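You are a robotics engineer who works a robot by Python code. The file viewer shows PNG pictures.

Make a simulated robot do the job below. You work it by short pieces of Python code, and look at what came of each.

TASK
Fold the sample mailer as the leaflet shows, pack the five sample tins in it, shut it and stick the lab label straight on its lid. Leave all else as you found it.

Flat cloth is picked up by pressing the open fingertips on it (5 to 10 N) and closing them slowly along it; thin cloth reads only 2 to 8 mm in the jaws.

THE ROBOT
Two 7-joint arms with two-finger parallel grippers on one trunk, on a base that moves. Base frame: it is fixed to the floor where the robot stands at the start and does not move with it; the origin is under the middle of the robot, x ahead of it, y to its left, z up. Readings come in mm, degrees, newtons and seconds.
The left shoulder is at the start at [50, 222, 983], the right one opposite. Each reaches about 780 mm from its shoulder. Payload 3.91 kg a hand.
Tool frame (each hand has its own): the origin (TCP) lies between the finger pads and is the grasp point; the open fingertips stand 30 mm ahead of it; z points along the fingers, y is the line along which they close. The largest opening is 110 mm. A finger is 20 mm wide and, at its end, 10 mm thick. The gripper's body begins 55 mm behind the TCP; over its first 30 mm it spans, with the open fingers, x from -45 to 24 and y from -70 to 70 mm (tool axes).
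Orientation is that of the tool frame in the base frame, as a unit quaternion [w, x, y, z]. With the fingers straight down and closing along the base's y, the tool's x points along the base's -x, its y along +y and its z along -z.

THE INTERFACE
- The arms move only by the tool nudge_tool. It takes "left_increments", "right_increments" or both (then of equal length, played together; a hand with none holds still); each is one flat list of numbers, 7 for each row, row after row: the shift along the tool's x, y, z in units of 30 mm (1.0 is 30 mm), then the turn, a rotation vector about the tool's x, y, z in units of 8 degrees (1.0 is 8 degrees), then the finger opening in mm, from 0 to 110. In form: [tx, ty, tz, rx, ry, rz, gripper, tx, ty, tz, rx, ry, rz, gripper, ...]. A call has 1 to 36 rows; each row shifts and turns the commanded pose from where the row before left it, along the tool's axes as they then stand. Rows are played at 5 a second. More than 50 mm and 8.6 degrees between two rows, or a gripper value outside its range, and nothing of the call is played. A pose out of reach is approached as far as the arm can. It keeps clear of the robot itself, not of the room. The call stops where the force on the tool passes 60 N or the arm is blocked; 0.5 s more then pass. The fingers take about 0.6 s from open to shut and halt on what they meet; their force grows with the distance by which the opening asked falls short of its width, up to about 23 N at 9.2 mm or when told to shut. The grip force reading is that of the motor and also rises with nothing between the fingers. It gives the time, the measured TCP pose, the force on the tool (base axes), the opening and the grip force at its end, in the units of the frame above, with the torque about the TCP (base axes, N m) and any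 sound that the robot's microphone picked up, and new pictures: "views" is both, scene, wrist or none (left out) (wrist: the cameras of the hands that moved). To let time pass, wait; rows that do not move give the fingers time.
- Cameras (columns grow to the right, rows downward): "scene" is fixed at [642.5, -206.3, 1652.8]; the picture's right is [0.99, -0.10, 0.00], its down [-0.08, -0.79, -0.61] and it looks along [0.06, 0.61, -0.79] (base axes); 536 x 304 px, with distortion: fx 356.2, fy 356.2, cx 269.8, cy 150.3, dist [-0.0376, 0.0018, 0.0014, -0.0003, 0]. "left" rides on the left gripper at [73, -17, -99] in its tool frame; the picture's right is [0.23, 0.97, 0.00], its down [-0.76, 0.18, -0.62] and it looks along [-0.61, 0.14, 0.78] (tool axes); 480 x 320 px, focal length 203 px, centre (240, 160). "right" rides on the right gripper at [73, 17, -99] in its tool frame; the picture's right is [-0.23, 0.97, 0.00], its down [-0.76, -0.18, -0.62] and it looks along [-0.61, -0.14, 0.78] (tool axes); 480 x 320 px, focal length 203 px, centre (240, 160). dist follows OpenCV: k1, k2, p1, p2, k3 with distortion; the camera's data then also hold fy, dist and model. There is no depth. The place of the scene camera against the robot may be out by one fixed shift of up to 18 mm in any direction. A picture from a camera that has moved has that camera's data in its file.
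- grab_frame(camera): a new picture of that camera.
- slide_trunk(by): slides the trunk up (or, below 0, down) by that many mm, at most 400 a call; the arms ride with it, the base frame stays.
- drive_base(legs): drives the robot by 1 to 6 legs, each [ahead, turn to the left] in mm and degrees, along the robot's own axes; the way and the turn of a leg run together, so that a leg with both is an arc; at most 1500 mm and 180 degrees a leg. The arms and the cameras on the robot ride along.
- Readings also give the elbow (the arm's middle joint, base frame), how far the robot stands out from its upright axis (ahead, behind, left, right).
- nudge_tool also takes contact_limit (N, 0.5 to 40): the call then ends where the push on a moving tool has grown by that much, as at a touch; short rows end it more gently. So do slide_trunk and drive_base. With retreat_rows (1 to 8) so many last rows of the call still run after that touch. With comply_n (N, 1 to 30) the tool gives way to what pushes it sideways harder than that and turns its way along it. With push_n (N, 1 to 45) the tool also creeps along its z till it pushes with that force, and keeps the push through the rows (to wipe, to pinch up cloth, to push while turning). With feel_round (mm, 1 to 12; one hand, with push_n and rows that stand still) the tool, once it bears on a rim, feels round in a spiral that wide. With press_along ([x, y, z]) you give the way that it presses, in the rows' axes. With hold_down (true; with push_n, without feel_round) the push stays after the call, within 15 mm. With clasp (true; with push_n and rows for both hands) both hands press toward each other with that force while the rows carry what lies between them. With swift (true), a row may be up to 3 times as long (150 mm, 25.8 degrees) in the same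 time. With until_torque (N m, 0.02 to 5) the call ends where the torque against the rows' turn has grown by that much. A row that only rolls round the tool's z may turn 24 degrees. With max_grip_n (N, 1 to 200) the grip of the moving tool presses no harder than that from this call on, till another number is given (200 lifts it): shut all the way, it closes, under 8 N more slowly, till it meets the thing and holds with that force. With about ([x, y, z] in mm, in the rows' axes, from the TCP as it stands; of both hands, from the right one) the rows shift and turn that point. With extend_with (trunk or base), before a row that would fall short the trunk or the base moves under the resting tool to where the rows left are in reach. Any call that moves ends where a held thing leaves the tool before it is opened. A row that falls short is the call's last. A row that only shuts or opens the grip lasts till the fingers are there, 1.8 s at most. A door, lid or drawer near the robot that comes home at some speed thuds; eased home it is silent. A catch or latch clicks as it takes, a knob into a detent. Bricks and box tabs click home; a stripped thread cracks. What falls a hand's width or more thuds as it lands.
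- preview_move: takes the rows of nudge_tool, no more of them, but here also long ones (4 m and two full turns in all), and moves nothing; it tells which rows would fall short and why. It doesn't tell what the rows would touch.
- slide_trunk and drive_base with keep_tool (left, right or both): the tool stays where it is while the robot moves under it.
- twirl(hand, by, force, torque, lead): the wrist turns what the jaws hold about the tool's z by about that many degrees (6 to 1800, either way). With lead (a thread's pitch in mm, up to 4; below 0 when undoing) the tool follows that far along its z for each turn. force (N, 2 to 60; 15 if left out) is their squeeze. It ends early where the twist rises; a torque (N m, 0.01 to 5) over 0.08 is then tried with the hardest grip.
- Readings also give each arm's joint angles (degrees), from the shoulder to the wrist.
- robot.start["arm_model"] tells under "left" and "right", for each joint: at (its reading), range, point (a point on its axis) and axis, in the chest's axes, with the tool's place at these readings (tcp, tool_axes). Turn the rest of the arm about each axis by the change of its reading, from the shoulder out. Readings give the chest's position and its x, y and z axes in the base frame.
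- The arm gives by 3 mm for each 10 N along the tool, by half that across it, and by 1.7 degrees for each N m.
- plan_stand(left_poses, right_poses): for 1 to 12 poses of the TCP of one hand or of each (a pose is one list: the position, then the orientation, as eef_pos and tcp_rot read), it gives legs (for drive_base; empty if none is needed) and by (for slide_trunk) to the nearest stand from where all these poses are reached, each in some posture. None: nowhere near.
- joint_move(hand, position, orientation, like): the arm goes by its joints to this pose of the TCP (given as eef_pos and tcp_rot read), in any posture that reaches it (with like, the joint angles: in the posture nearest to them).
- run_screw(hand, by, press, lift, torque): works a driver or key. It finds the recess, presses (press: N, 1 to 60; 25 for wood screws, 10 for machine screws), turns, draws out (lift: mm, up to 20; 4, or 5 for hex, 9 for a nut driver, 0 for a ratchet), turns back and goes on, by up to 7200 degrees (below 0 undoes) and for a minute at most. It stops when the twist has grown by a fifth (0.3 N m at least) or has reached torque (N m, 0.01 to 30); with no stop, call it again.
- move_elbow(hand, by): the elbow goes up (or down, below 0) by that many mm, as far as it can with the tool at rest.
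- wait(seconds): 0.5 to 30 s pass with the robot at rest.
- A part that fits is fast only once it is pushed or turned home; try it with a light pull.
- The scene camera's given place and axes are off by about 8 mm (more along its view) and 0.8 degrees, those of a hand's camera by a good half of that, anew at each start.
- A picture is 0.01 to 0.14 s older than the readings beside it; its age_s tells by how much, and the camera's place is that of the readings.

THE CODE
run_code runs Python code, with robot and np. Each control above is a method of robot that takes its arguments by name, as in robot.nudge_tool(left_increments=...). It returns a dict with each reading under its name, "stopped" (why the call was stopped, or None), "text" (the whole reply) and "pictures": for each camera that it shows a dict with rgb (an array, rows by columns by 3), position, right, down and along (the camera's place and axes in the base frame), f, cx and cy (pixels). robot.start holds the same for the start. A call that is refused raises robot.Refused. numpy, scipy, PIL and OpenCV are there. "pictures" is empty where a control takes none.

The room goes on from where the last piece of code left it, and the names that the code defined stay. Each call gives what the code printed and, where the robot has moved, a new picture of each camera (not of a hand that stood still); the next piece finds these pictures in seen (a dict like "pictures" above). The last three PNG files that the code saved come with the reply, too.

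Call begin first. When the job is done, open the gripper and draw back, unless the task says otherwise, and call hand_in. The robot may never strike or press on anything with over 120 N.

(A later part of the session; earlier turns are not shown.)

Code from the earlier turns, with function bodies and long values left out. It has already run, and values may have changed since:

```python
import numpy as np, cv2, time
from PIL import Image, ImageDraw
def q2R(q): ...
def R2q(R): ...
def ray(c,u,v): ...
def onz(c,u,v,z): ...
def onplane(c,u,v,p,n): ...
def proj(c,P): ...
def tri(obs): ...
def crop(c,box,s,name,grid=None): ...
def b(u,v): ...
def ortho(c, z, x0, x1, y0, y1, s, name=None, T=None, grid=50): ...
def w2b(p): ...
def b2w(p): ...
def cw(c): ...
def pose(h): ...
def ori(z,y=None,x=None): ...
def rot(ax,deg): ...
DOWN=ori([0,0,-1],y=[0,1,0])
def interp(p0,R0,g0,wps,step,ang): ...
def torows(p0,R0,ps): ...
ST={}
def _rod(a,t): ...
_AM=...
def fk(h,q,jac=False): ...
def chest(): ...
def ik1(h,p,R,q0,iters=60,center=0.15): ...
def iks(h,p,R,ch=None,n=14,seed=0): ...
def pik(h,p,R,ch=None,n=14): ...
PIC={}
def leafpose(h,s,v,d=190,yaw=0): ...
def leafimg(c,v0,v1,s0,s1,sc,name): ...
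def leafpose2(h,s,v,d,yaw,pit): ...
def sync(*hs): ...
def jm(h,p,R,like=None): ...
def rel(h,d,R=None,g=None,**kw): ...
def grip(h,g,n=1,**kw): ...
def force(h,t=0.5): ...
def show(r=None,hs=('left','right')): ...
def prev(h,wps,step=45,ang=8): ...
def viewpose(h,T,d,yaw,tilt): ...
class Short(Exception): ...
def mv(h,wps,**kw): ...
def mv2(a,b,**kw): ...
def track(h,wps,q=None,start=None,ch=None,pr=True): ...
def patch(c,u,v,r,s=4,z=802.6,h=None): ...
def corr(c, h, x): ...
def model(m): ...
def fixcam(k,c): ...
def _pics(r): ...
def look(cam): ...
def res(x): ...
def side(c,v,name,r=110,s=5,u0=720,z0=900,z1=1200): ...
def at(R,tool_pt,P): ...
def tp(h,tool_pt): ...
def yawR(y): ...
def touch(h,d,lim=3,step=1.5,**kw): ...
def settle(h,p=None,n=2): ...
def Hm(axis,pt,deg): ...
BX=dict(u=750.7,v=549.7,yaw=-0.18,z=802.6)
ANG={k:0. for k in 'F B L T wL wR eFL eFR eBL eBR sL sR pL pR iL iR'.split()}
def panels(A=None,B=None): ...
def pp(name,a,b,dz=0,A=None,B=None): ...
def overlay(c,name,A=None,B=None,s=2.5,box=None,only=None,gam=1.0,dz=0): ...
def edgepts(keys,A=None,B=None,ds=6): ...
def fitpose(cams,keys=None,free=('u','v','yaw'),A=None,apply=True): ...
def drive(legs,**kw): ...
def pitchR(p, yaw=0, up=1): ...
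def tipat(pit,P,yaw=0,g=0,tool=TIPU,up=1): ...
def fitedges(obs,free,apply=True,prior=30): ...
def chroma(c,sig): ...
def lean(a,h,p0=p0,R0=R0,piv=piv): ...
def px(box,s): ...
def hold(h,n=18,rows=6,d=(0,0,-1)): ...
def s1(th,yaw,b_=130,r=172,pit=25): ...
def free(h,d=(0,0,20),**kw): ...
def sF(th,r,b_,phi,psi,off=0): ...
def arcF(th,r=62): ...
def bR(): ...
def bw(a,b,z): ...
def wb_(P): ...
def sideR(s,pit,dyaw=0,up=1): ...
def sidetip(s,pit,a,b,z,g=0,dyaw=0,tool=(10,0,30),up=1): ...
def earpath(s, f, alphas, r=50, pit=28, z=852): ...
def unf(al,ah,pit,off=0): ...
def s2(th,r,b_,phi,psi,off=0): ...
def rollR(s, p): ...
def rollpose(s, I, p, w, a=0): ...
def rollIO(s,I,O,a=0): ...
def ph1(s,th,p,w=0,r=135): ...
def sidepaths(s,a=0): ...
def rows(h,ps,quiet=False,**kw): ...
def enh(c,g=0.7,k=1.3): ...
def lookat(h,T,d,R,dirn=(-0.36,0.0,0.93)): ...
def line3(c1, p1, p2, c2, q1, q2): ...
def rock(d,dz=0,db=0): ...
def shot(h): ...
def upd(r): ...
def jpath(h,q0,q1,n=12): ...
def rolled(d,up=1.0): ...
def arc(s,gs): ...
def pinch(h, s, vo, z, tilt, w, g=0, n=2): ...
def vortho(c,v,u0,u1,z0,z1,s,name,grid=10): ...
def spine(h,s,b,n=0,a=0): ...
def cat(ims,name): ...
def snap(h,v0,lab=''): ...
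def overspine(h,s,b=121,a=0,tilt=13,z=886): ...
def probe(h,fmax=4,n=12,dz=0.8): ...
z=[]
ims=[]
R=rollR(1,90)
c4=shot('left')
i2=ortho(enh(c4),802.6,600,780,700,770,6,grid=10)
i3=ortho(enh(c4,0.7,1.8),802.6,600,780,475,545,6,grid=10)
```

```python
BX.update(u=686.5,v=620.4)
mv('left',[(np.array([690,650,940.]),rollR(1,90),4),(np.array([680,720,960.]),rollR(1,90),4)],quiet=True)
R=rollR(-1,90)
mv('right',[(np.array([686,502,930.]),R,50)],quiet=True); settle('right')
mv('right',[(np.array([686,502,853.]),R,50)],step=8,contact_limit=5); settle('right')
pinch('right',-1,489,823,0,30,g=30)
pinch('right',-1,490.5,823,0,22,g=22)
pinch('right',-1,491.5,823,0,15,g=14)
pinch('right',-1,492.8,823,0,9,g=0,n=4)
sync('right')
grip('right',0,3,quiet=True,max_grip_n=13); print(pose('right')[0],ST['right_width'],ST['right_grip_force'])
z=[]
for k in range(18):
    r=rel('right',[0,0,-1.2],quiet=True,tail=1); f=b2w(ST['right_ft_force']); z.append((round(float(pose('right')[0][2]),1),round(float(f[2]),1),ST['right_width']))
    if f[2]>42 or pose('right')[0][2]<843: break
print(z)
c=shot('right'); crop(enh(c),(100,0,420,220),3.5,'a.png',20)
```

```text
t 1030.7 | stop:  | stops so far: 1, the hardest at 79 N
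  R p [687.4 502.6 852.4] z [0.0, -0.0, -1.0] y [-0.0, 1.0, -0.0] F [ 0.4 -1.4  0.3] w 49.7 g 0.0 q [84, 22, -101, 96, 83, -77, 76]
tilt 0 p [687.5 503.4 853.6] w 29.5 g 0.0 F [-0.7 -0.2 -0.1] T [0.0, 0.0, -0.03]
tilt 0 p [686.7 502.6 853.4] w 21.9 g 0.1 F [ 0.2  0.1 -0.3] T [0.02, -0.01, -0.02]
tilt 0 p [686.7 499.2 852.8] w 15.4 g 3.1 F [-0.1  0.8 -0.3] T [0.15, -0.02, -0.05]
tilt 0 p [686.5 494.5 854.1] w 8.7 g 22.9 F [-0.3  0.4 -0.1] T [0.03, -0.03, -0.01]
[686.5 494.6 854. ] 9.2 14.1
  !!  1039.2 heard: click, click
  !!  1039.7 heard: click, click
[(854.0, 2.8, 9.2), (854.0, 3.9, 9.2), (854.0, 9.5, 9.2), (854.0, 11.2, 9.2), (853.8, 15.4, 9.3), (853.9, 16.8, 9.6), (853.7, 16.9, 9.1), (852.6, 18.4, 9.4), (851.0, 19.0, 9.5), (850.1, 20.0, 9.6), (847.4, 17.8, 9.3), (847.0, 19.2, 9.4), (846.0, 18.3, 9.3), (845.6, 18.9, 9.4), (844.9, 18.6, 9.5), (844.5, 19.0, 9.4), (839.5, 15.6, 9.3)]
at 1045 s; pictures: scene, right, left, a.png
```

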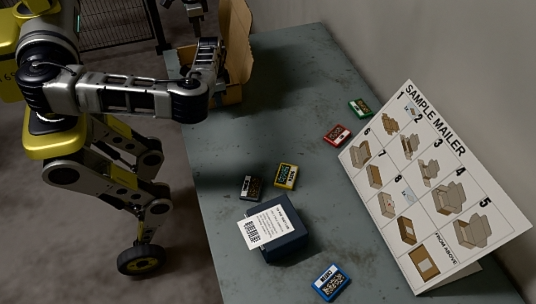

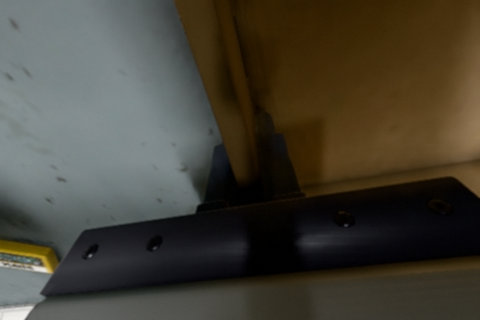

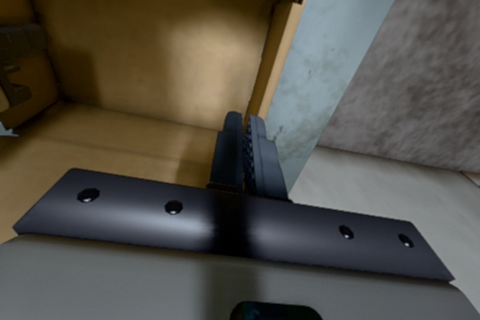

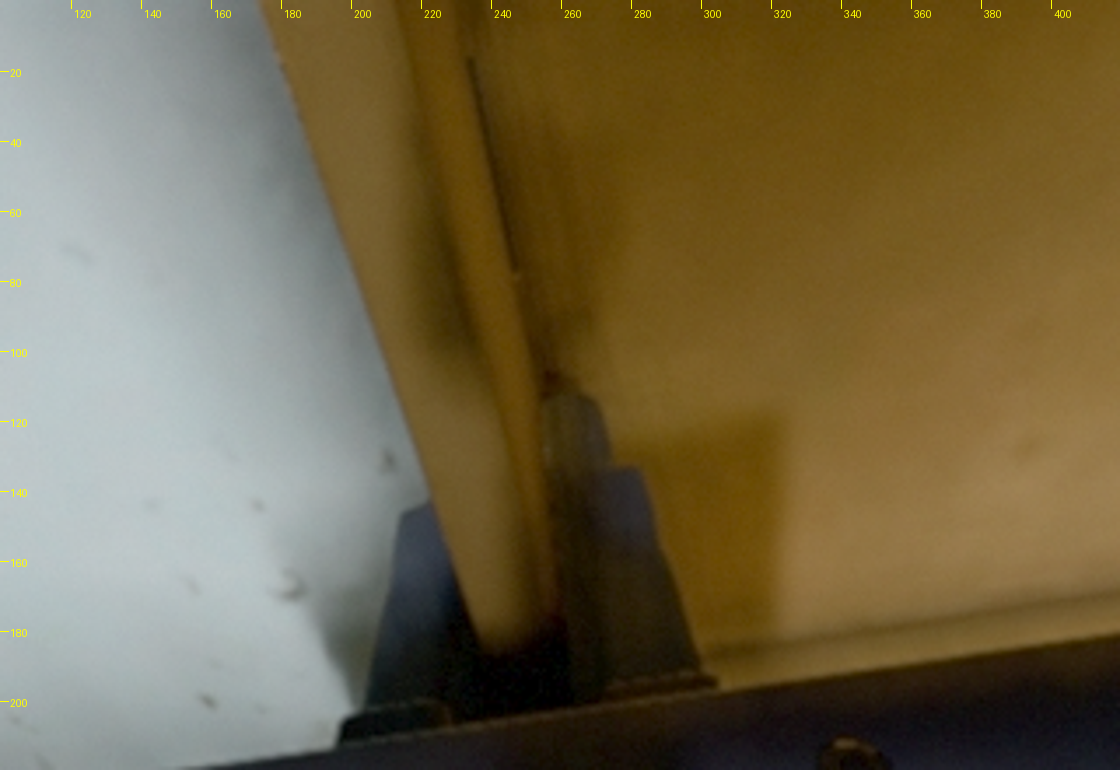

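```python
upd(robot.wait(seconds=15)); print(b2w(ST['right_mean force']))
grip('right',20,3,quiet=True); sync('right')
mv('right',[(np.array([686,495,930.]),rollR(-1,90),20)],step=15,quiet=True,max_grip_n=200)
mv('right',[(np.array([682.5,380,990.]),rollR(-1,90),20)],quiet=True)
R=rollR(1,90)
mv('left',[(np.array([690,635,935.]),R,4),(np.array([690,635,880.]),R,4)],step=25,quiet=True)
c4=shot('left'); i2=ortho(enh(c4),802.6,600,780,700,770,6,grid=10); i3=ortho(enh(c4,0.7,1.8),802.6,600,780,475,545,6,grid=10)
cat([i2,i3],'a.png')
sc=look('scene'); crop(sc,(200,80,400,304),5,'b.png',20)
```

```text
[ 0.1 -1.7 16. ]
at 1066 s; pictures: scene, right, left, a.png, b.png
```

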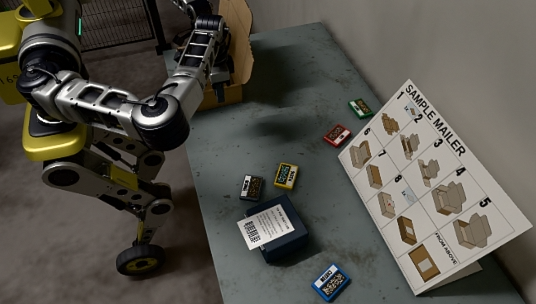

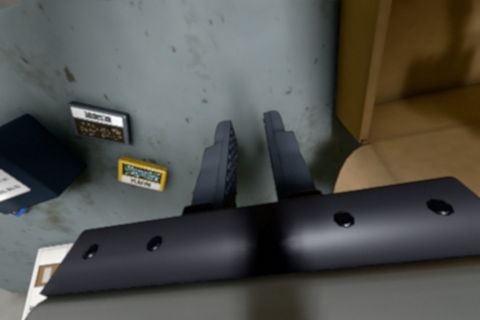

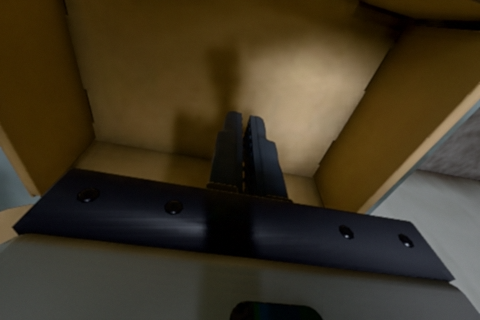

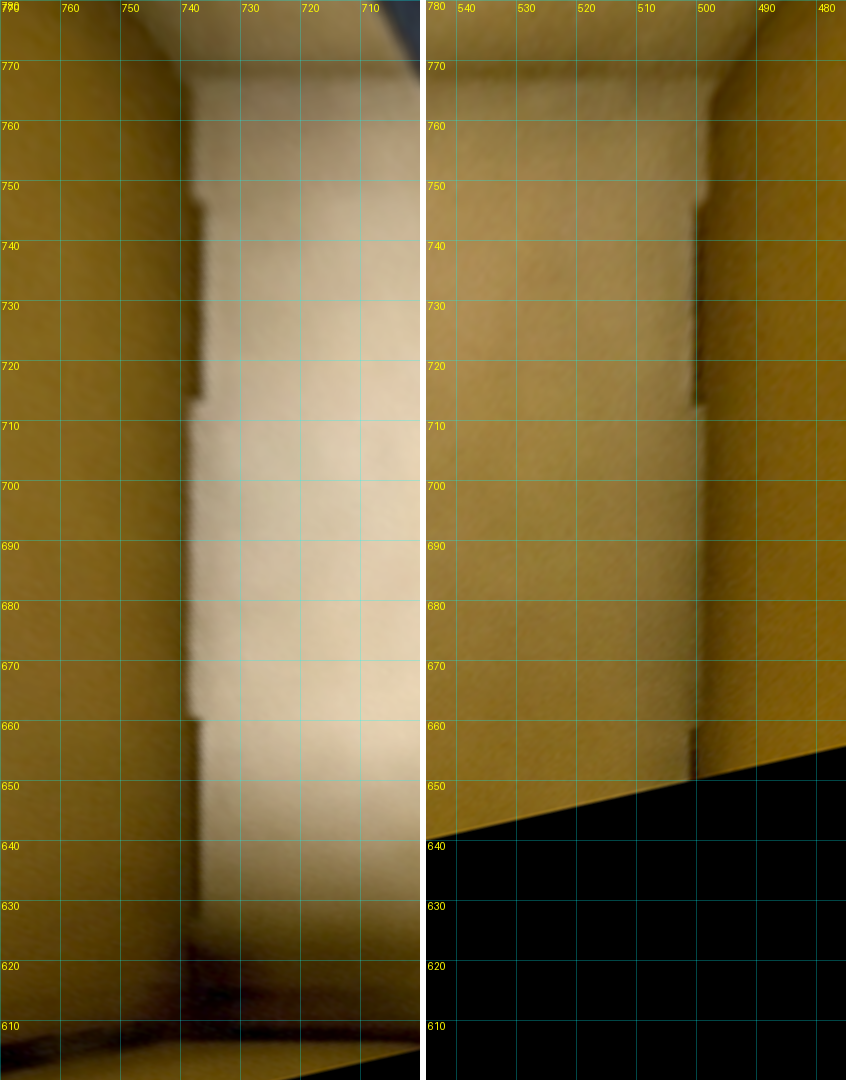

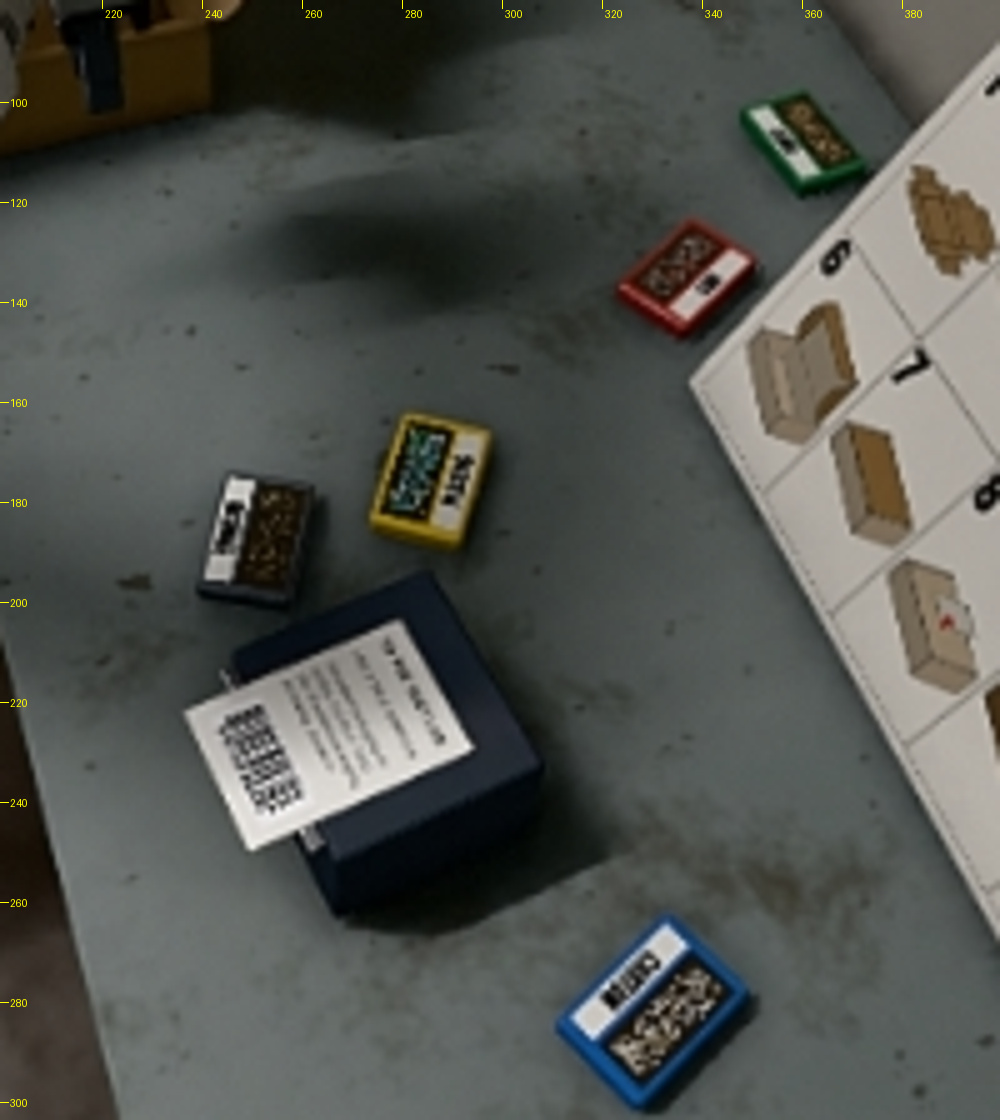

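```python
BX.update(u=686.3,v=618.5,yaw=-0.3); ANG.update(sR=90,pR=90,iR=90,F=89,B=89)
mv('left',[(np.array([680,650,950.]),rollR(1,90),4),(np.array([640,800,1000.]),rollR(1,90),4)],quiet=True)
ortho(sc,815,650,1200,-200,420,1.8,'a.png',grid=50)
T=(np.array([770,185,960.]),DOWN,70)
track('right',[T]); mv('right',[T])
c=shot('right'); ortho(enh(c),815,660,880,90,240,5,'b.png',grid=10); print(c['position'])
```

```text
right track: max err 0.0 worst (23, [99, 49, -93, 106, 96, -92, 57]) end [98, 56, -100, 79, 95, -88, 23]
t 1069.9 | stop:  | stops so far: 1, the hardest at 79 N
  R p [770.9 183.9 951.6] z [-0.01, 0.01, -1.0] y [-0.01, 1.0, 0.01] F [-0.2  0.6 -0.1] w 69.9 g 0.0 q [91, 56, -91, 78, 91, -90, 22]
[ 701.7  195.2 1045.8]
at 1070 s; pictures: scene, right, left, a.png, b.png
```

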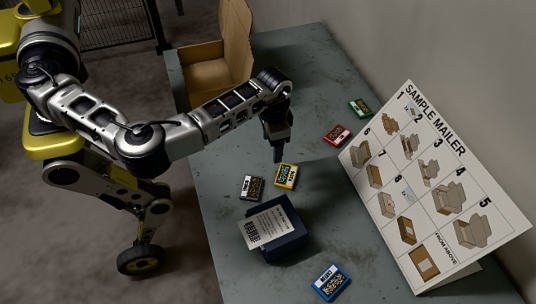

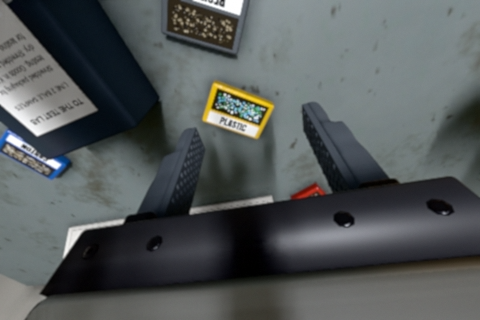

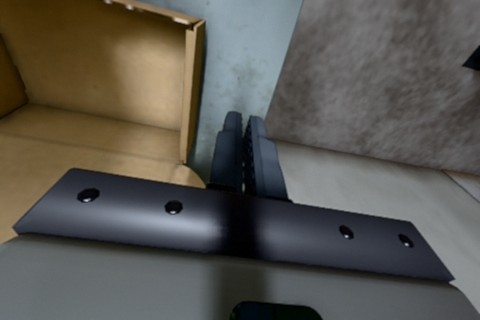

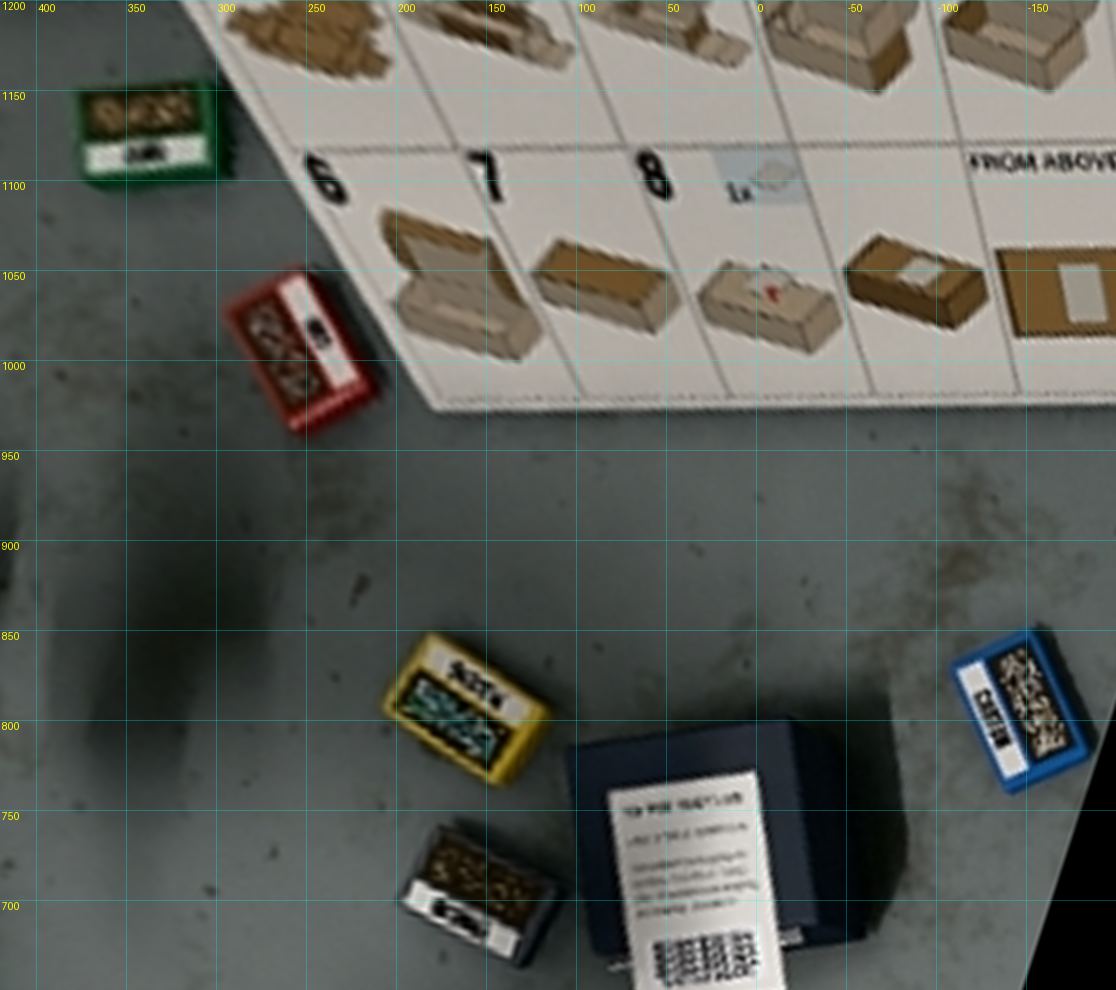

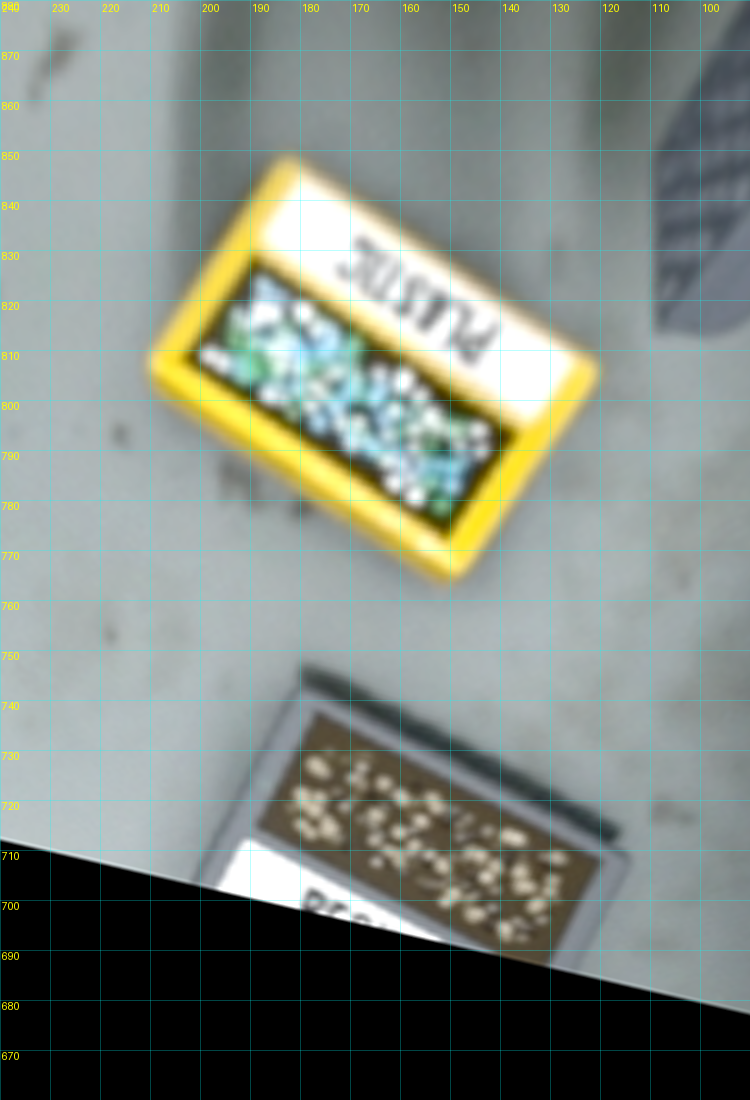

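```python
def pick(h,c,yaw,op,off=0,z=832.0,R=None,up=110):
    R=yawR(yaw) if R is None else R
    P=np.array([c[0],c[1],z])+rot([0,0,1],yaw)@[off,0,0] if yaw else np.array([c[0]+off,c[1],z])
    q,e,m=track(h,[(P+[0,0,70],R,op),(P,R,op)])
    assert e<3 and m>3
    mv(h,[(P+[0,0,70],R,op),(P+[0,0,24],R,op)],quiet=True); settle(h,P+[0,0,24])
    shot(h)
    return P,R
P,R=pick('right',(807,165.7),55.7,72,off=-13)
c=PIC['right']; im=ortho(enh(c),815.5,750,870,110,230,6,'a.png',grid=10); show(None,('right',))
```

```text
right track: max err 0.0 worst (26, [91, 55, -92, 76, 91, -89, 10]) end [79, 48, -96, 59, 91, -75, -44]
  R p [800.  154.4 856.6] z [-0.01, 0.0, -1.0] y [-0.83, 0.56, 0.01] F [-0.8  0.6 -0.1] w 72.3 g 0.0 q [80, 50, -90, 61, 88, -80, -44]
at 1075 s; pictures: scene, right, a.png
```

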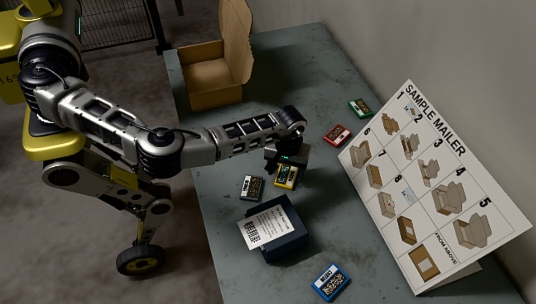

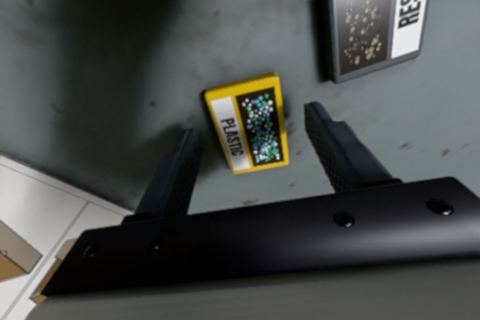

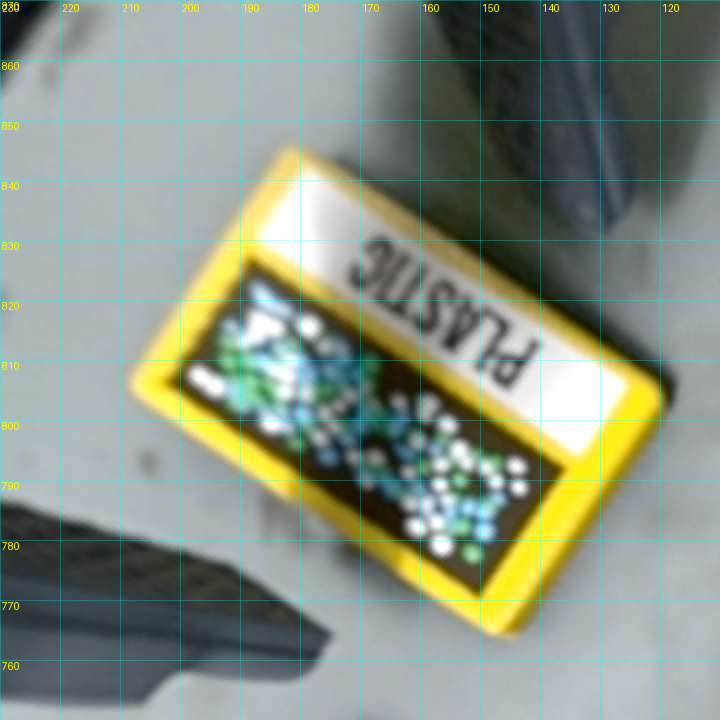

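```python
def grab(h,P,R,op,up=115):
    mv(h,[(P,R,op)],step=6,contact_limit=5,quiet=True)
    grip(h,0,2,quiet=True,max_grip_n=200); w=ST[h+'_width']; print('grab',pose(h)[0],'w',w,'g',ST[h+'_grip_force'])
    sync(h); rel(h,[0,0,15],step=5,quiet=True); rel(h,[0,0,up-15],step=25,quiet=True); return w
def place(h,a,b,w,via=(),yaw=0,z=835.0):
    R=yawR(BX['yaw']+yaw); P=bw(a,b,z)
    W=[(np.array(v,float),R,0) for v in via]+[(P+[0,0,112],R,0)]
    q,e,m=track(h,W+[(P,R,0)]); assert e<3 and m>3
    mv(h,W,quiet=True); settle(h,P+[0,0,112])
    r=mv(h,[(P+[0,0,12],R,0)],step=8,contact_limit=5,quiet=True)
    if r['stopped']: return False
    settle(h,P+[0,0,12])
    t=touch(h,[0,0,-18],lim=3,step=2); print('touch',t,pose(h)[0],'w',ST[h+'_width'])
    if not t: return False
    grip(h,w+5,3,quiet=True); sync(h); rel(h,[0,0,20],step=7,quiet=True); rel(h,[0,0,92],step=25,quiet=True); return True
P=np.array([805,164.5,832])+rot([0,0,1],55.7)@[-13,0,0]
w=grab('right',P,R,72)
print(place('right',24,0,w,via=[(690,330,950)]))
c=shot('right'); ortho(enh(c),818.7,590,790,480,760,3.5,'a.png',grid=20)
```

```text
grab [798.4 153.6 830.2] w 51.0 g 23.1
right track: max err 0.0 worst (21, [85, -2, -104, 70, 90, -75, 73]) end [85, -2, -104, 70, 90, -75, 73]
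t 1092.3 | stop: stopped in row 8 (right hand): the force on the tool changed by as much as was asked; the commanded pose now l | stops so far: 1, the hardest at 79 N
  R p [708.6 617.9 834.8] z [0.0, -0.0, -1.0] y [0.0, 1.0, -0.0] F [-0.  -0.2  0.1] w 51.0 g 22.5 q [78, -1, -95, 70, 80, -81, 73]
touch True [708.6 617.9 834.8] w 51.0
True
at 1096 s; pictures: scene, right, a.png
```

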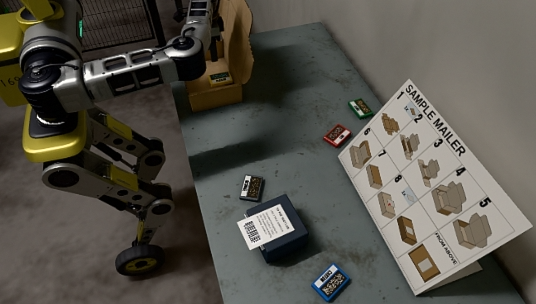

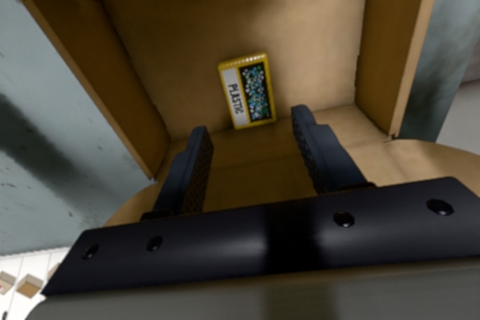

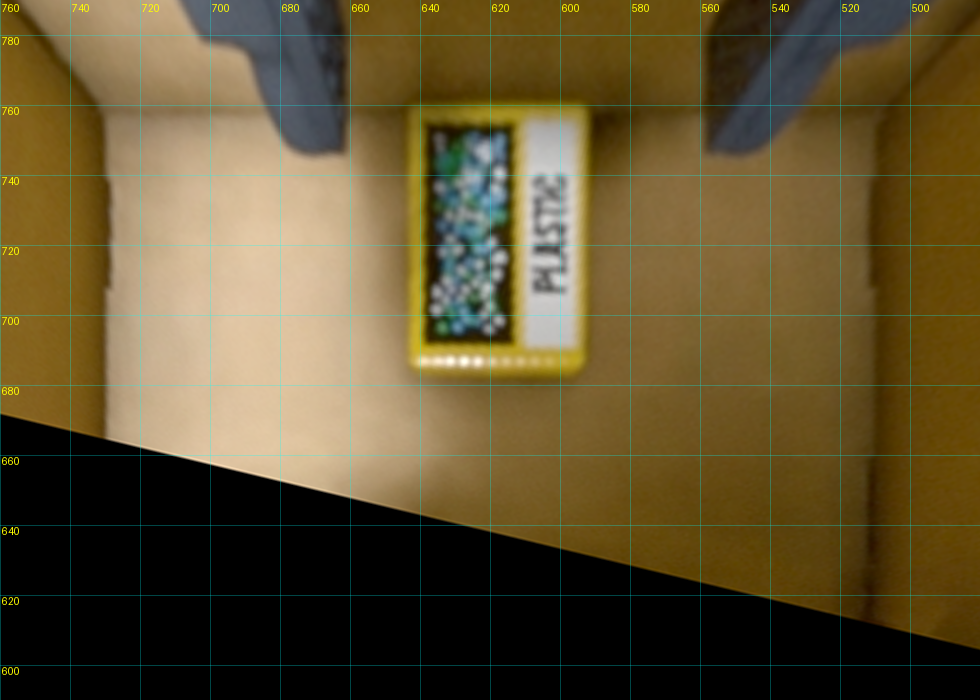

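```python
mv('right',[(np.array([690,330,950.]),DOWN,72)],quiet=True)
P,R=pick('right',(703.8,158.5),62.7,72,off=-13)
c=PIC['right']; im=ortho(enh(c),815.5,640,770,90,220,6,'a.png',grid=10); show(None,('right',))
```

```text
right track: max err 0.0 worst (24, [89, 57, -88, 108, 89, -91, 40]) end [79, 69, -96, 91, 86, -73, -39]
  R p [696.8 147.  856.6] z [0.0, 0.0, -1.0] y [-0.89, 0.46, 0.0] F [0.3 0.3 0.5] w 72.1 g 0.0 q [78, 70, -91, 93, 85, -78, -40]
at 1102 s; pictures: scene, right, a.png
```

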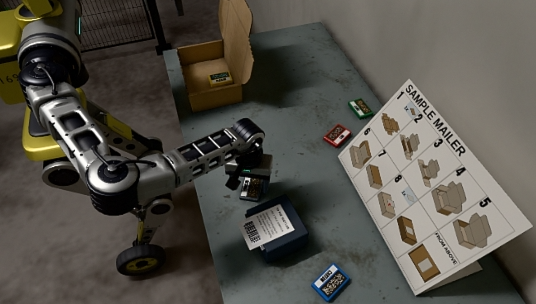

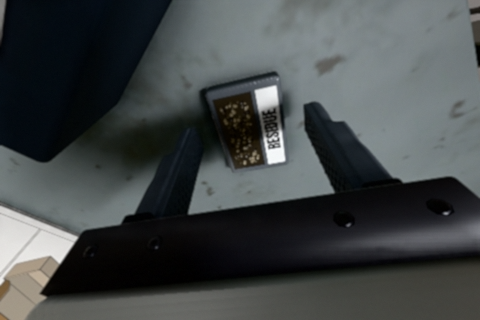

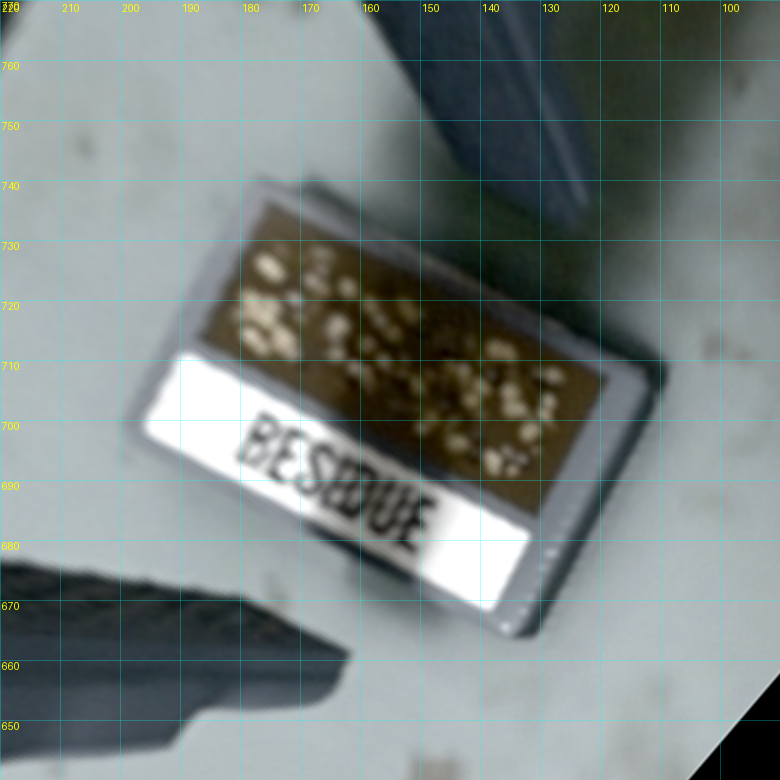

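```python
P=np.array([702.5,156.5,832.5])+rot([0,0,1],62.7)@[-13,0,0]
w=grab('right',P,R,72)
print(place('right',24,65,w,via=[(680,330,950)]))
c=shot('right'); ortho(enh(c),818.7,590,790,480,760,3.5,'a.png',grid=20)
```

```text
grab [698.1 146.3 830.9] w 51.2 g 23.2
right track: max err 0.0 worst (7, [82, -16, -102, 52, 89, -78, 69]) end [82, -16, -102, 52, 89, -78, 69]
t 1120.2 | stop: stopped in row 9 (right hand): the force on the tool changed by as much as was asked; the commanded pose now l | stops so far: 1, the hardest at 79 N
  R p [710.9 682.  833.6] z [0.0, 0.01, -1.0] y [0.01, 1.0, 0.01] F [-0.4 -0.1  0.1] w 51.2 g 22.7 q [76, -15, -94, 52, 79, -81, 69]
touch True [710.9 682.  833.6] w 51.2
True
at 1124 s; pictures: scene, right, a.png
```

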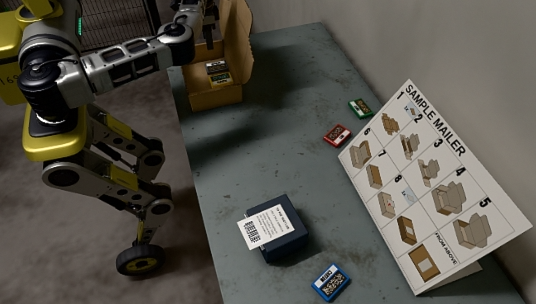

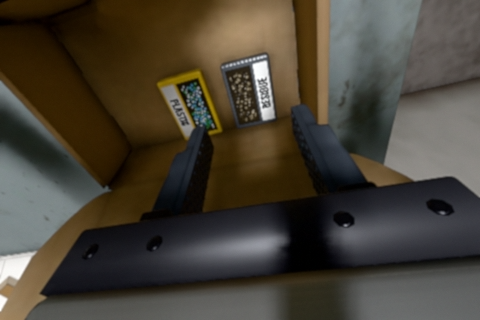

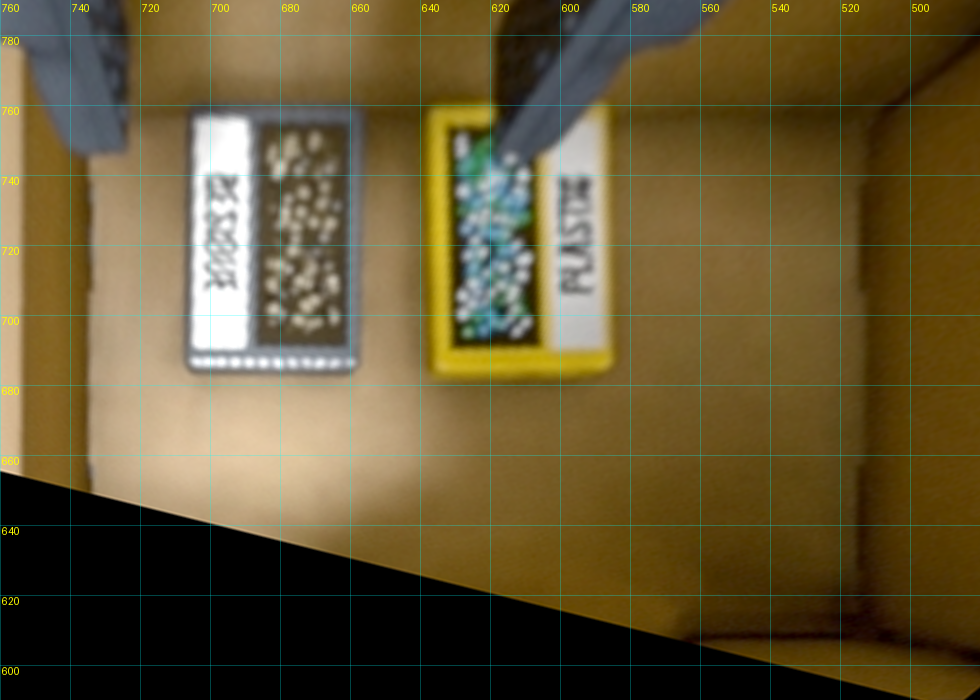

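```python
mv('right',[(np.array([680,450,960.]),DOWN,60),(np.array([640,300,980.]),DOWN,60)],quiet=True)
print(fk('right',ST['right_joint angles'])[2][:2], chest()[0], ST['stands out'], _AM['right']['rng'].tolist())
def tipT(pit,yaw,P,g): R=pitchR(pit,yaw,-1); return (at(R,[0,0,30],P),R,g)
for up in(1,-1):
  for z in(1130,1060):
    ch=(np.array([338,549.,z]),np.eye(3))
    R=pitchR(32,3,up); print('green up',up,z, 'cam dir',R[:,0].round(2).tolist()); o=pik('right',at(R,[0,0,30],[1140,340,809.5]),R,ch,n=10)
    R=pitchR(58,-60,up); print('red'); o=pik('right',at(R,[0,0,30],[1008,251,806]),R,ch,n=10)
```

```text
[[  50.  -157.8    0. ]
 [  50.  -222.2    0. ]] [ 263.2  548.4 1130.7] [427.0, 293.0, 539.0, 543.0] [[-66.0, 170.0], [-23.0, 147.0], [-147.0, 147.0], [2.0, 144.0], [-164.0, 164.0], [-115.0, 115.0], [-172.0, 172.0]]
green up 1 1130 cam dir [0.53, 0.03, 0.85]
right no ik
red
r [  79   11 -100   27 -118   70   87] margin 25 elbow [ 678.  291. 1068.]
r [  65    4  -31   27   -1  -78 -107] margin 25 elbow [ 665.  314. 1020.]
r [ 70   9 -63  27  29 -76 -99] margin 25 elbow [ 670.  296. 1038.]
r [ 64  -8  26  27 125  71  61] margin 15 elbow [ 662.  362. 1018.]
green up 1 1060 cam dir [0.53, 0.03, 0.85]
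r [  77   11  -89   24 -117   21   27] margin 22 elbow [676. 288. 991.]
r [  79   11 -100   24   71  -19 -150] margin 22 elbow [677. 289. 999.]
r [ 75 -12  79  24 -46 -25 144] margin 11 elbow [674. 368. 985.]
r [ 77 -12  94  24 124  23 -41] margin 11 elbow [676. 369. 994.]
red
r [  87   16 -101   38 -115   77   89] margin 36 elbow [ 679.  264. 1039.]
r [ 79  16 -76  38  43 -84 -96] margin 31 elbow [ 675.  265. 1008.]
r [  67    8  -33   38    3  -89 -109] margin 26 elbow [668. 296. 962.]
r [ 66 -10  21  38 130  82  54] margin 13 elbow [664. 370. 955.]
green up -1 1130 cam dir [-0.53, -0.03, -0.85]
right no ik
red
r [  79   10 -101   27 -117   70  -93] margin 25 elbow [ 678.  292. 1068.]
r [ 66   6 -40  27   8 -77  76] margin 25 elbow [ 666.  308. 1024.]
r [ 76  11 -89  27  52 -72  86] margin 25 elbow [ 675.  291. 1059.]
r [ 63   0 -12  27 -18 -77  69] margin 23 elbow [ 663.  329. 1014.]
green up -1 1060 cam dir [-0.53, -0.03, -0.85]
r [ 67   6 -32  24  25 -29   8] margin 22 elbow [668. 307. 959.]
r [ 76  11 -87  24  61 -22  26] margin 22 elbow [675. 288. 990.]
r [  79   11 -103   24 -106   18 -150] margin 22 elbow [ 678.  289. 1001.]
r [ 80 -12 107  24 114  20 136] margin 11 elbow [ 678.  367. 1003.]
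red
r [  87   16 -102   38 -114   77  -91] margin 36 elbow [ 679.  264. 1041.]
r [ 84  16 -92  38  57 -80  87] margin 35 elbow [ 678.  263. 1028.]
r [ 71  12 -50  38  19 -88  76] margin 27 elbow [671. 280. 977.]
r [ 66   5 -24  38  -5 -89  68] margin 26 elbow [667. 308. 956.]
at 1127 s; pictures: scene, right
```

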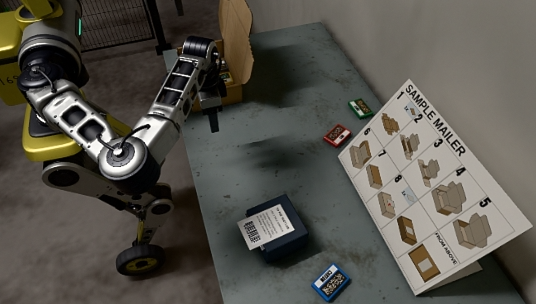

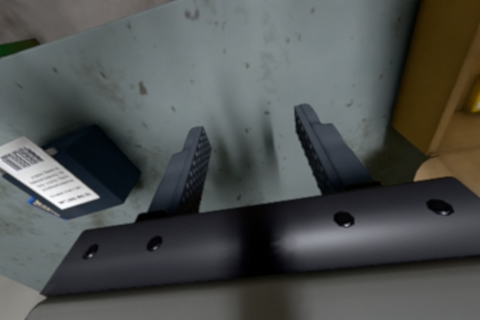

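```python
track('left',[(np.array([590,860,1060.]),rollR(1,90),4)]); mv('left',[(np.array([590,860,1060.]),rollR(1,90),4)],quiet=True)
mv('right',[(np.array([660,280,1040.]),DOWN,100)],quiet=True)
drive([[74,0]])
r=upd(robot.slide_trunk(by=-70)); sync(); show(r); print(chest()[0],ST['stands out'])
Rr=pitchR(58,-60,-1); Tr=at(Rr,[0,0,30],[1008,251,806])
W=[(np.array([850,320,950.]),pitchR(75,-40,-1),100),(Tr+[-20,25,60],Rr,100)]
track('right',W+[(Tr,Rr,100)])
```

```text
left track: max err 0.0 worst (6, [101, 76, -77, 123, 106, -109, 50]) end [101, 76, -77, 123, 106, -109, 50]
t 1129.8 | stop:  | stops so far: 1, the hardest at 79 N
  L p [ 668.1  859.1 1061.5] z [0.0, 0.01, -1.0] y [0.01, 1.0, 0.01] F [ 0.8 -1.3  0. ] w 4.1 g 0.0 q [90, 74, -64, 122, 104, -112, 51]
  R p [ 736.5  279.2 1042.2] z [-0.0, -0.0, -1.0] y [0.0, 1.0, -0.0] F [ 1.  -0.5 -0.5] w 99.9 g 0.1 q [95, 61, -75, 111, 99, -107, 52]
 chest [ 337.3  549.3 1130.9] hd 0.1
t 1131.2 | stop:  | stops so far: 1, the hardest at 79 N
  L p [666.4 859.1 992.3] z [0.0, 0.01, -1.0] y [0.01, 1.0, 0.01] F [ 0.2 -0.7  0.1] w 4.1 g 0.1 q [89, 73, -63, 122, 104, -112, 51]
  R p [735.4 278.8 974.2] z [-0.0, -0.0, -1.0] y [0.0, 1.0, -0.0] F [ 0.2 -0.8 -0.7] w 99.9 g 0.0 q [95, 61, -75, 111, 99, -107, 52]
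[ 337.4  548.3 1061.5] [445.0, 293.0, 570.0, 540.0]
right track: max err 0.0 worst (13, [98, 57, -82, 108, 95, -102, 61]) end [88, 16, -105, 38, 68, -76, 89]
at 1131 s; pictures: scene, right, left
```

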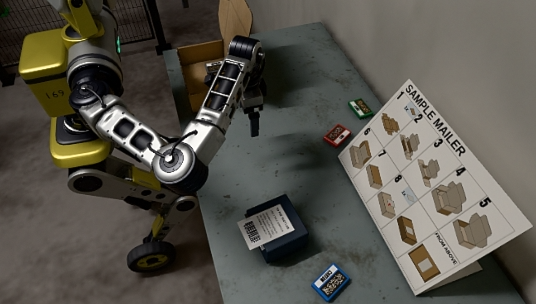

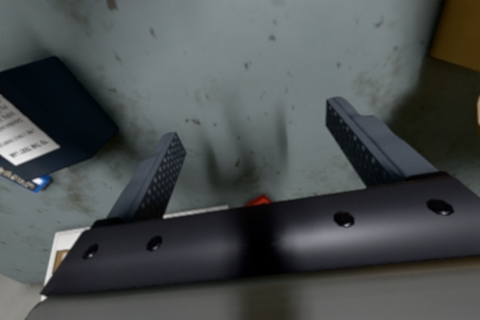

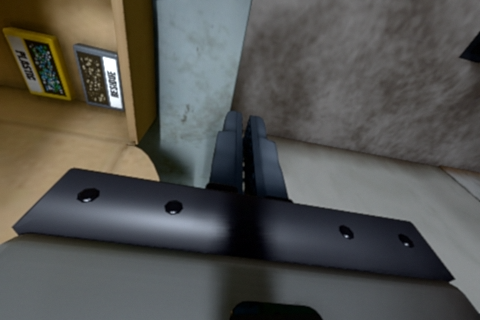

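```python
mv('right',W)
c=shot('right'); ortho(enh(c),815.5,930,1080,170,330,5,'a.png',grid=10); print(c['position'])
```

```text
t 1134.1 | stop:  | stops so far: 1, the hardest at 79 N
  R p [980.7 285.8 894.1] z [0.26, -0.46, -0.85] y [0.87, 0.5, -0.0] F [0.6 0.2 0.1] w 99.9 g 0.1 q [89, 21, -90, 52, 58, -90, 91]
[936.3 385.7 934.4]
at 1135 s; pictures: scene, right, a.png
```

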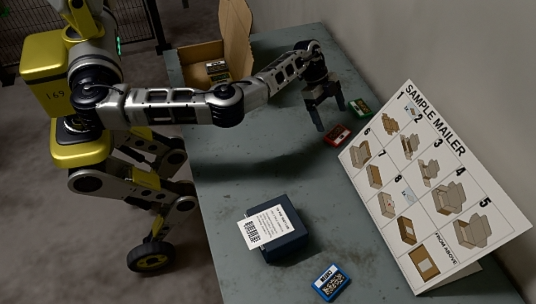

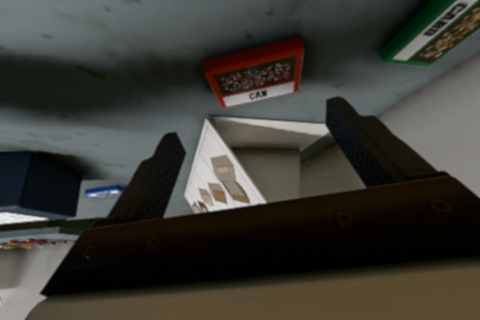

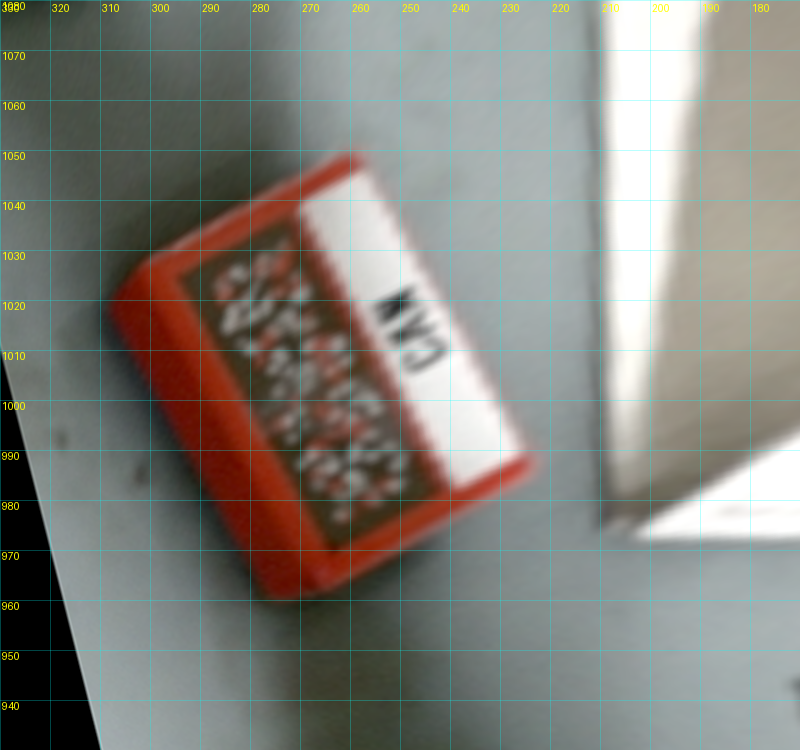

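```python
Rr=pitchR(58,-61,-1); Tr=at(Rr,[0,0,30],[1008.5,258,806.6])
mv('right',[(Tr+[0,0,24],Rr,96)],step=15,quiet=True); settle('right',Tr+[0,0,24])
w=grab('right',Tr,Rr,96,up=50)
c=shot('right')
R2=pitchR(58,0,-1); T2=at(R2,[0,0,30],[780,270,806.6])
W=[(np.array([880,300,890.]),pitchR(58,-30,-1),0),(T2+[0,0,25],R2,0)]
track('right',W+[(T2,R2,0)])
```

```text
grab [1001.1  270.3  833.1] w 76.9 g 22.2
right track: max err 0.0 worst (14, [88, 75, -97, 130, 55, -67, 64]) end [84, 74, -99, 129, 50, -64, 66]
at 1142 s; pictures: scene, right
```

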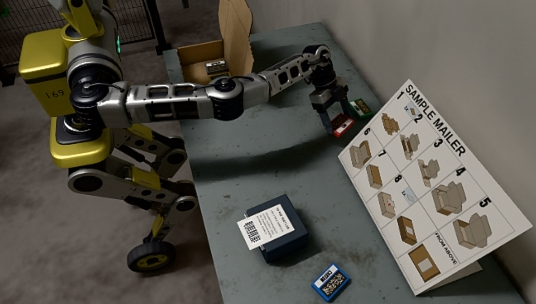

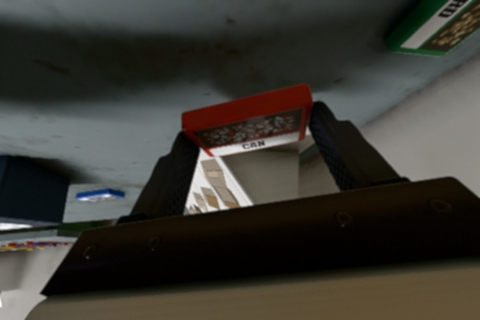

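```python
T2=at(R2,[0,0,30],[820,270,806.6])
mv('right',[(np.array([890,295,885.]),pitchR(58,-30,-1),0),(T2+[0,0,30],R2,0),(T2+[0,0,10],R2,0)],step=25,quiet=True)
t=touch('right',[0,0,-15],lim=3,step=2); print(t,pose('right')[0])
grip('right',96,3,quiet=True); sync('right')
rel('right',[0,0,30],step=10,quiet=True)
P,R=pick('right',(818.5,270),0,96)
c=PIC['right']; ortho(enh(c),814.5,760,880,205,335,6,'a.png',grid=10); show(None,('right',))
```

```text
t 1147.0 | stop: stopped in row 7 (right hand): the force on the tool changed by as much as was asked; the commanded pose now l | stops so far: 1, the hardest at 79 N
  R p [804.8 269.9 831.2] z [0.53, 0.0, -0.85] y [-0.0, 1.0, 0.0] F [0.5 0.7 0.7] w 76.9 g 23.0 q [82, 69, -95, 120, 53, -63, 61]
True [804.8 269.9 831.2]
right track: max err 0.0 worst (23, [95, 53, -92, 92, 93, -92, 40]) end [89, 52, -97, 92, 89, -83, 40]
  R p [818.5 271.1 854. ] z [-0.0, -0.0, -1.0] y [0.0, 1.0, -0.0] F [0.  0.  0.4] w 96.0 g 0.1 q [88, 53, -91, 92, 89, -87, 40]
at 1152 s; pictures: scene, right, a.png
```

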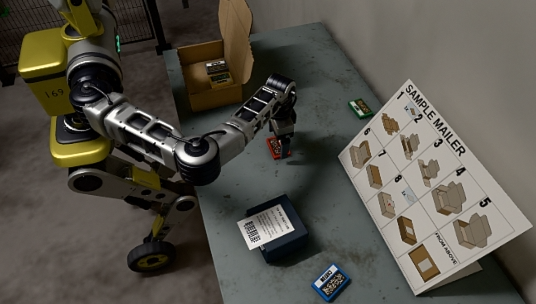

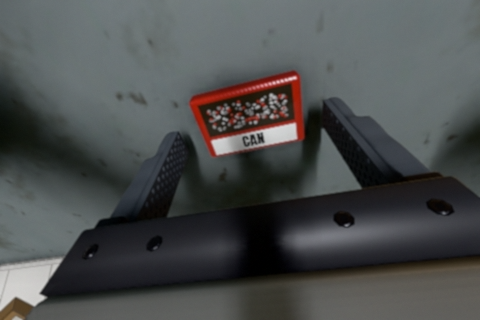

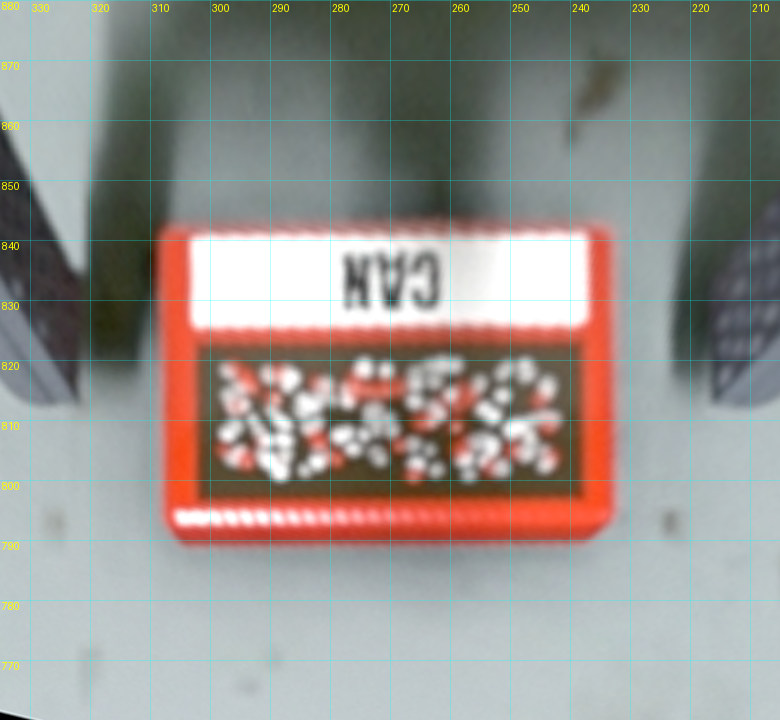

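```python
w=grab('right',np.array([817.5,270.5,832.5]),R,96)
print(place('right',-31,47,w,via=[(700,330,950)]))
c=shot('right'); ortho(enh(c),817.7,590,790,480,760,3.5,'a.png',grid=20)
```

```text
grab [817.3 270.5 833.4] w 77.0 g 23.0
right track: max err 0.0 worst (15, [99, -8, -105, 93, 98, -74, 99]) end [99, -8, -105, 93, 98, -74, 99]
t 1167.9 | stop: stopped in row 7 (right hand): the force on the tool changed by as much as was asked; the commanded pose now l | stops so far: 1, the hardest at 79 N
  R p [655.6 665.3 836.7] z [0.0, 0.0, -1.0] y [0.0, 1.0, 0.0] F [-0.2  1.1 -0.1] w 77.0 g 22.7 q [93, -7, -99, 93, 92, -80, 99]
touch True [655.6 665.3 836.7] w 77.0
True
at 1172 s; pictures: scene, right, a.png
```

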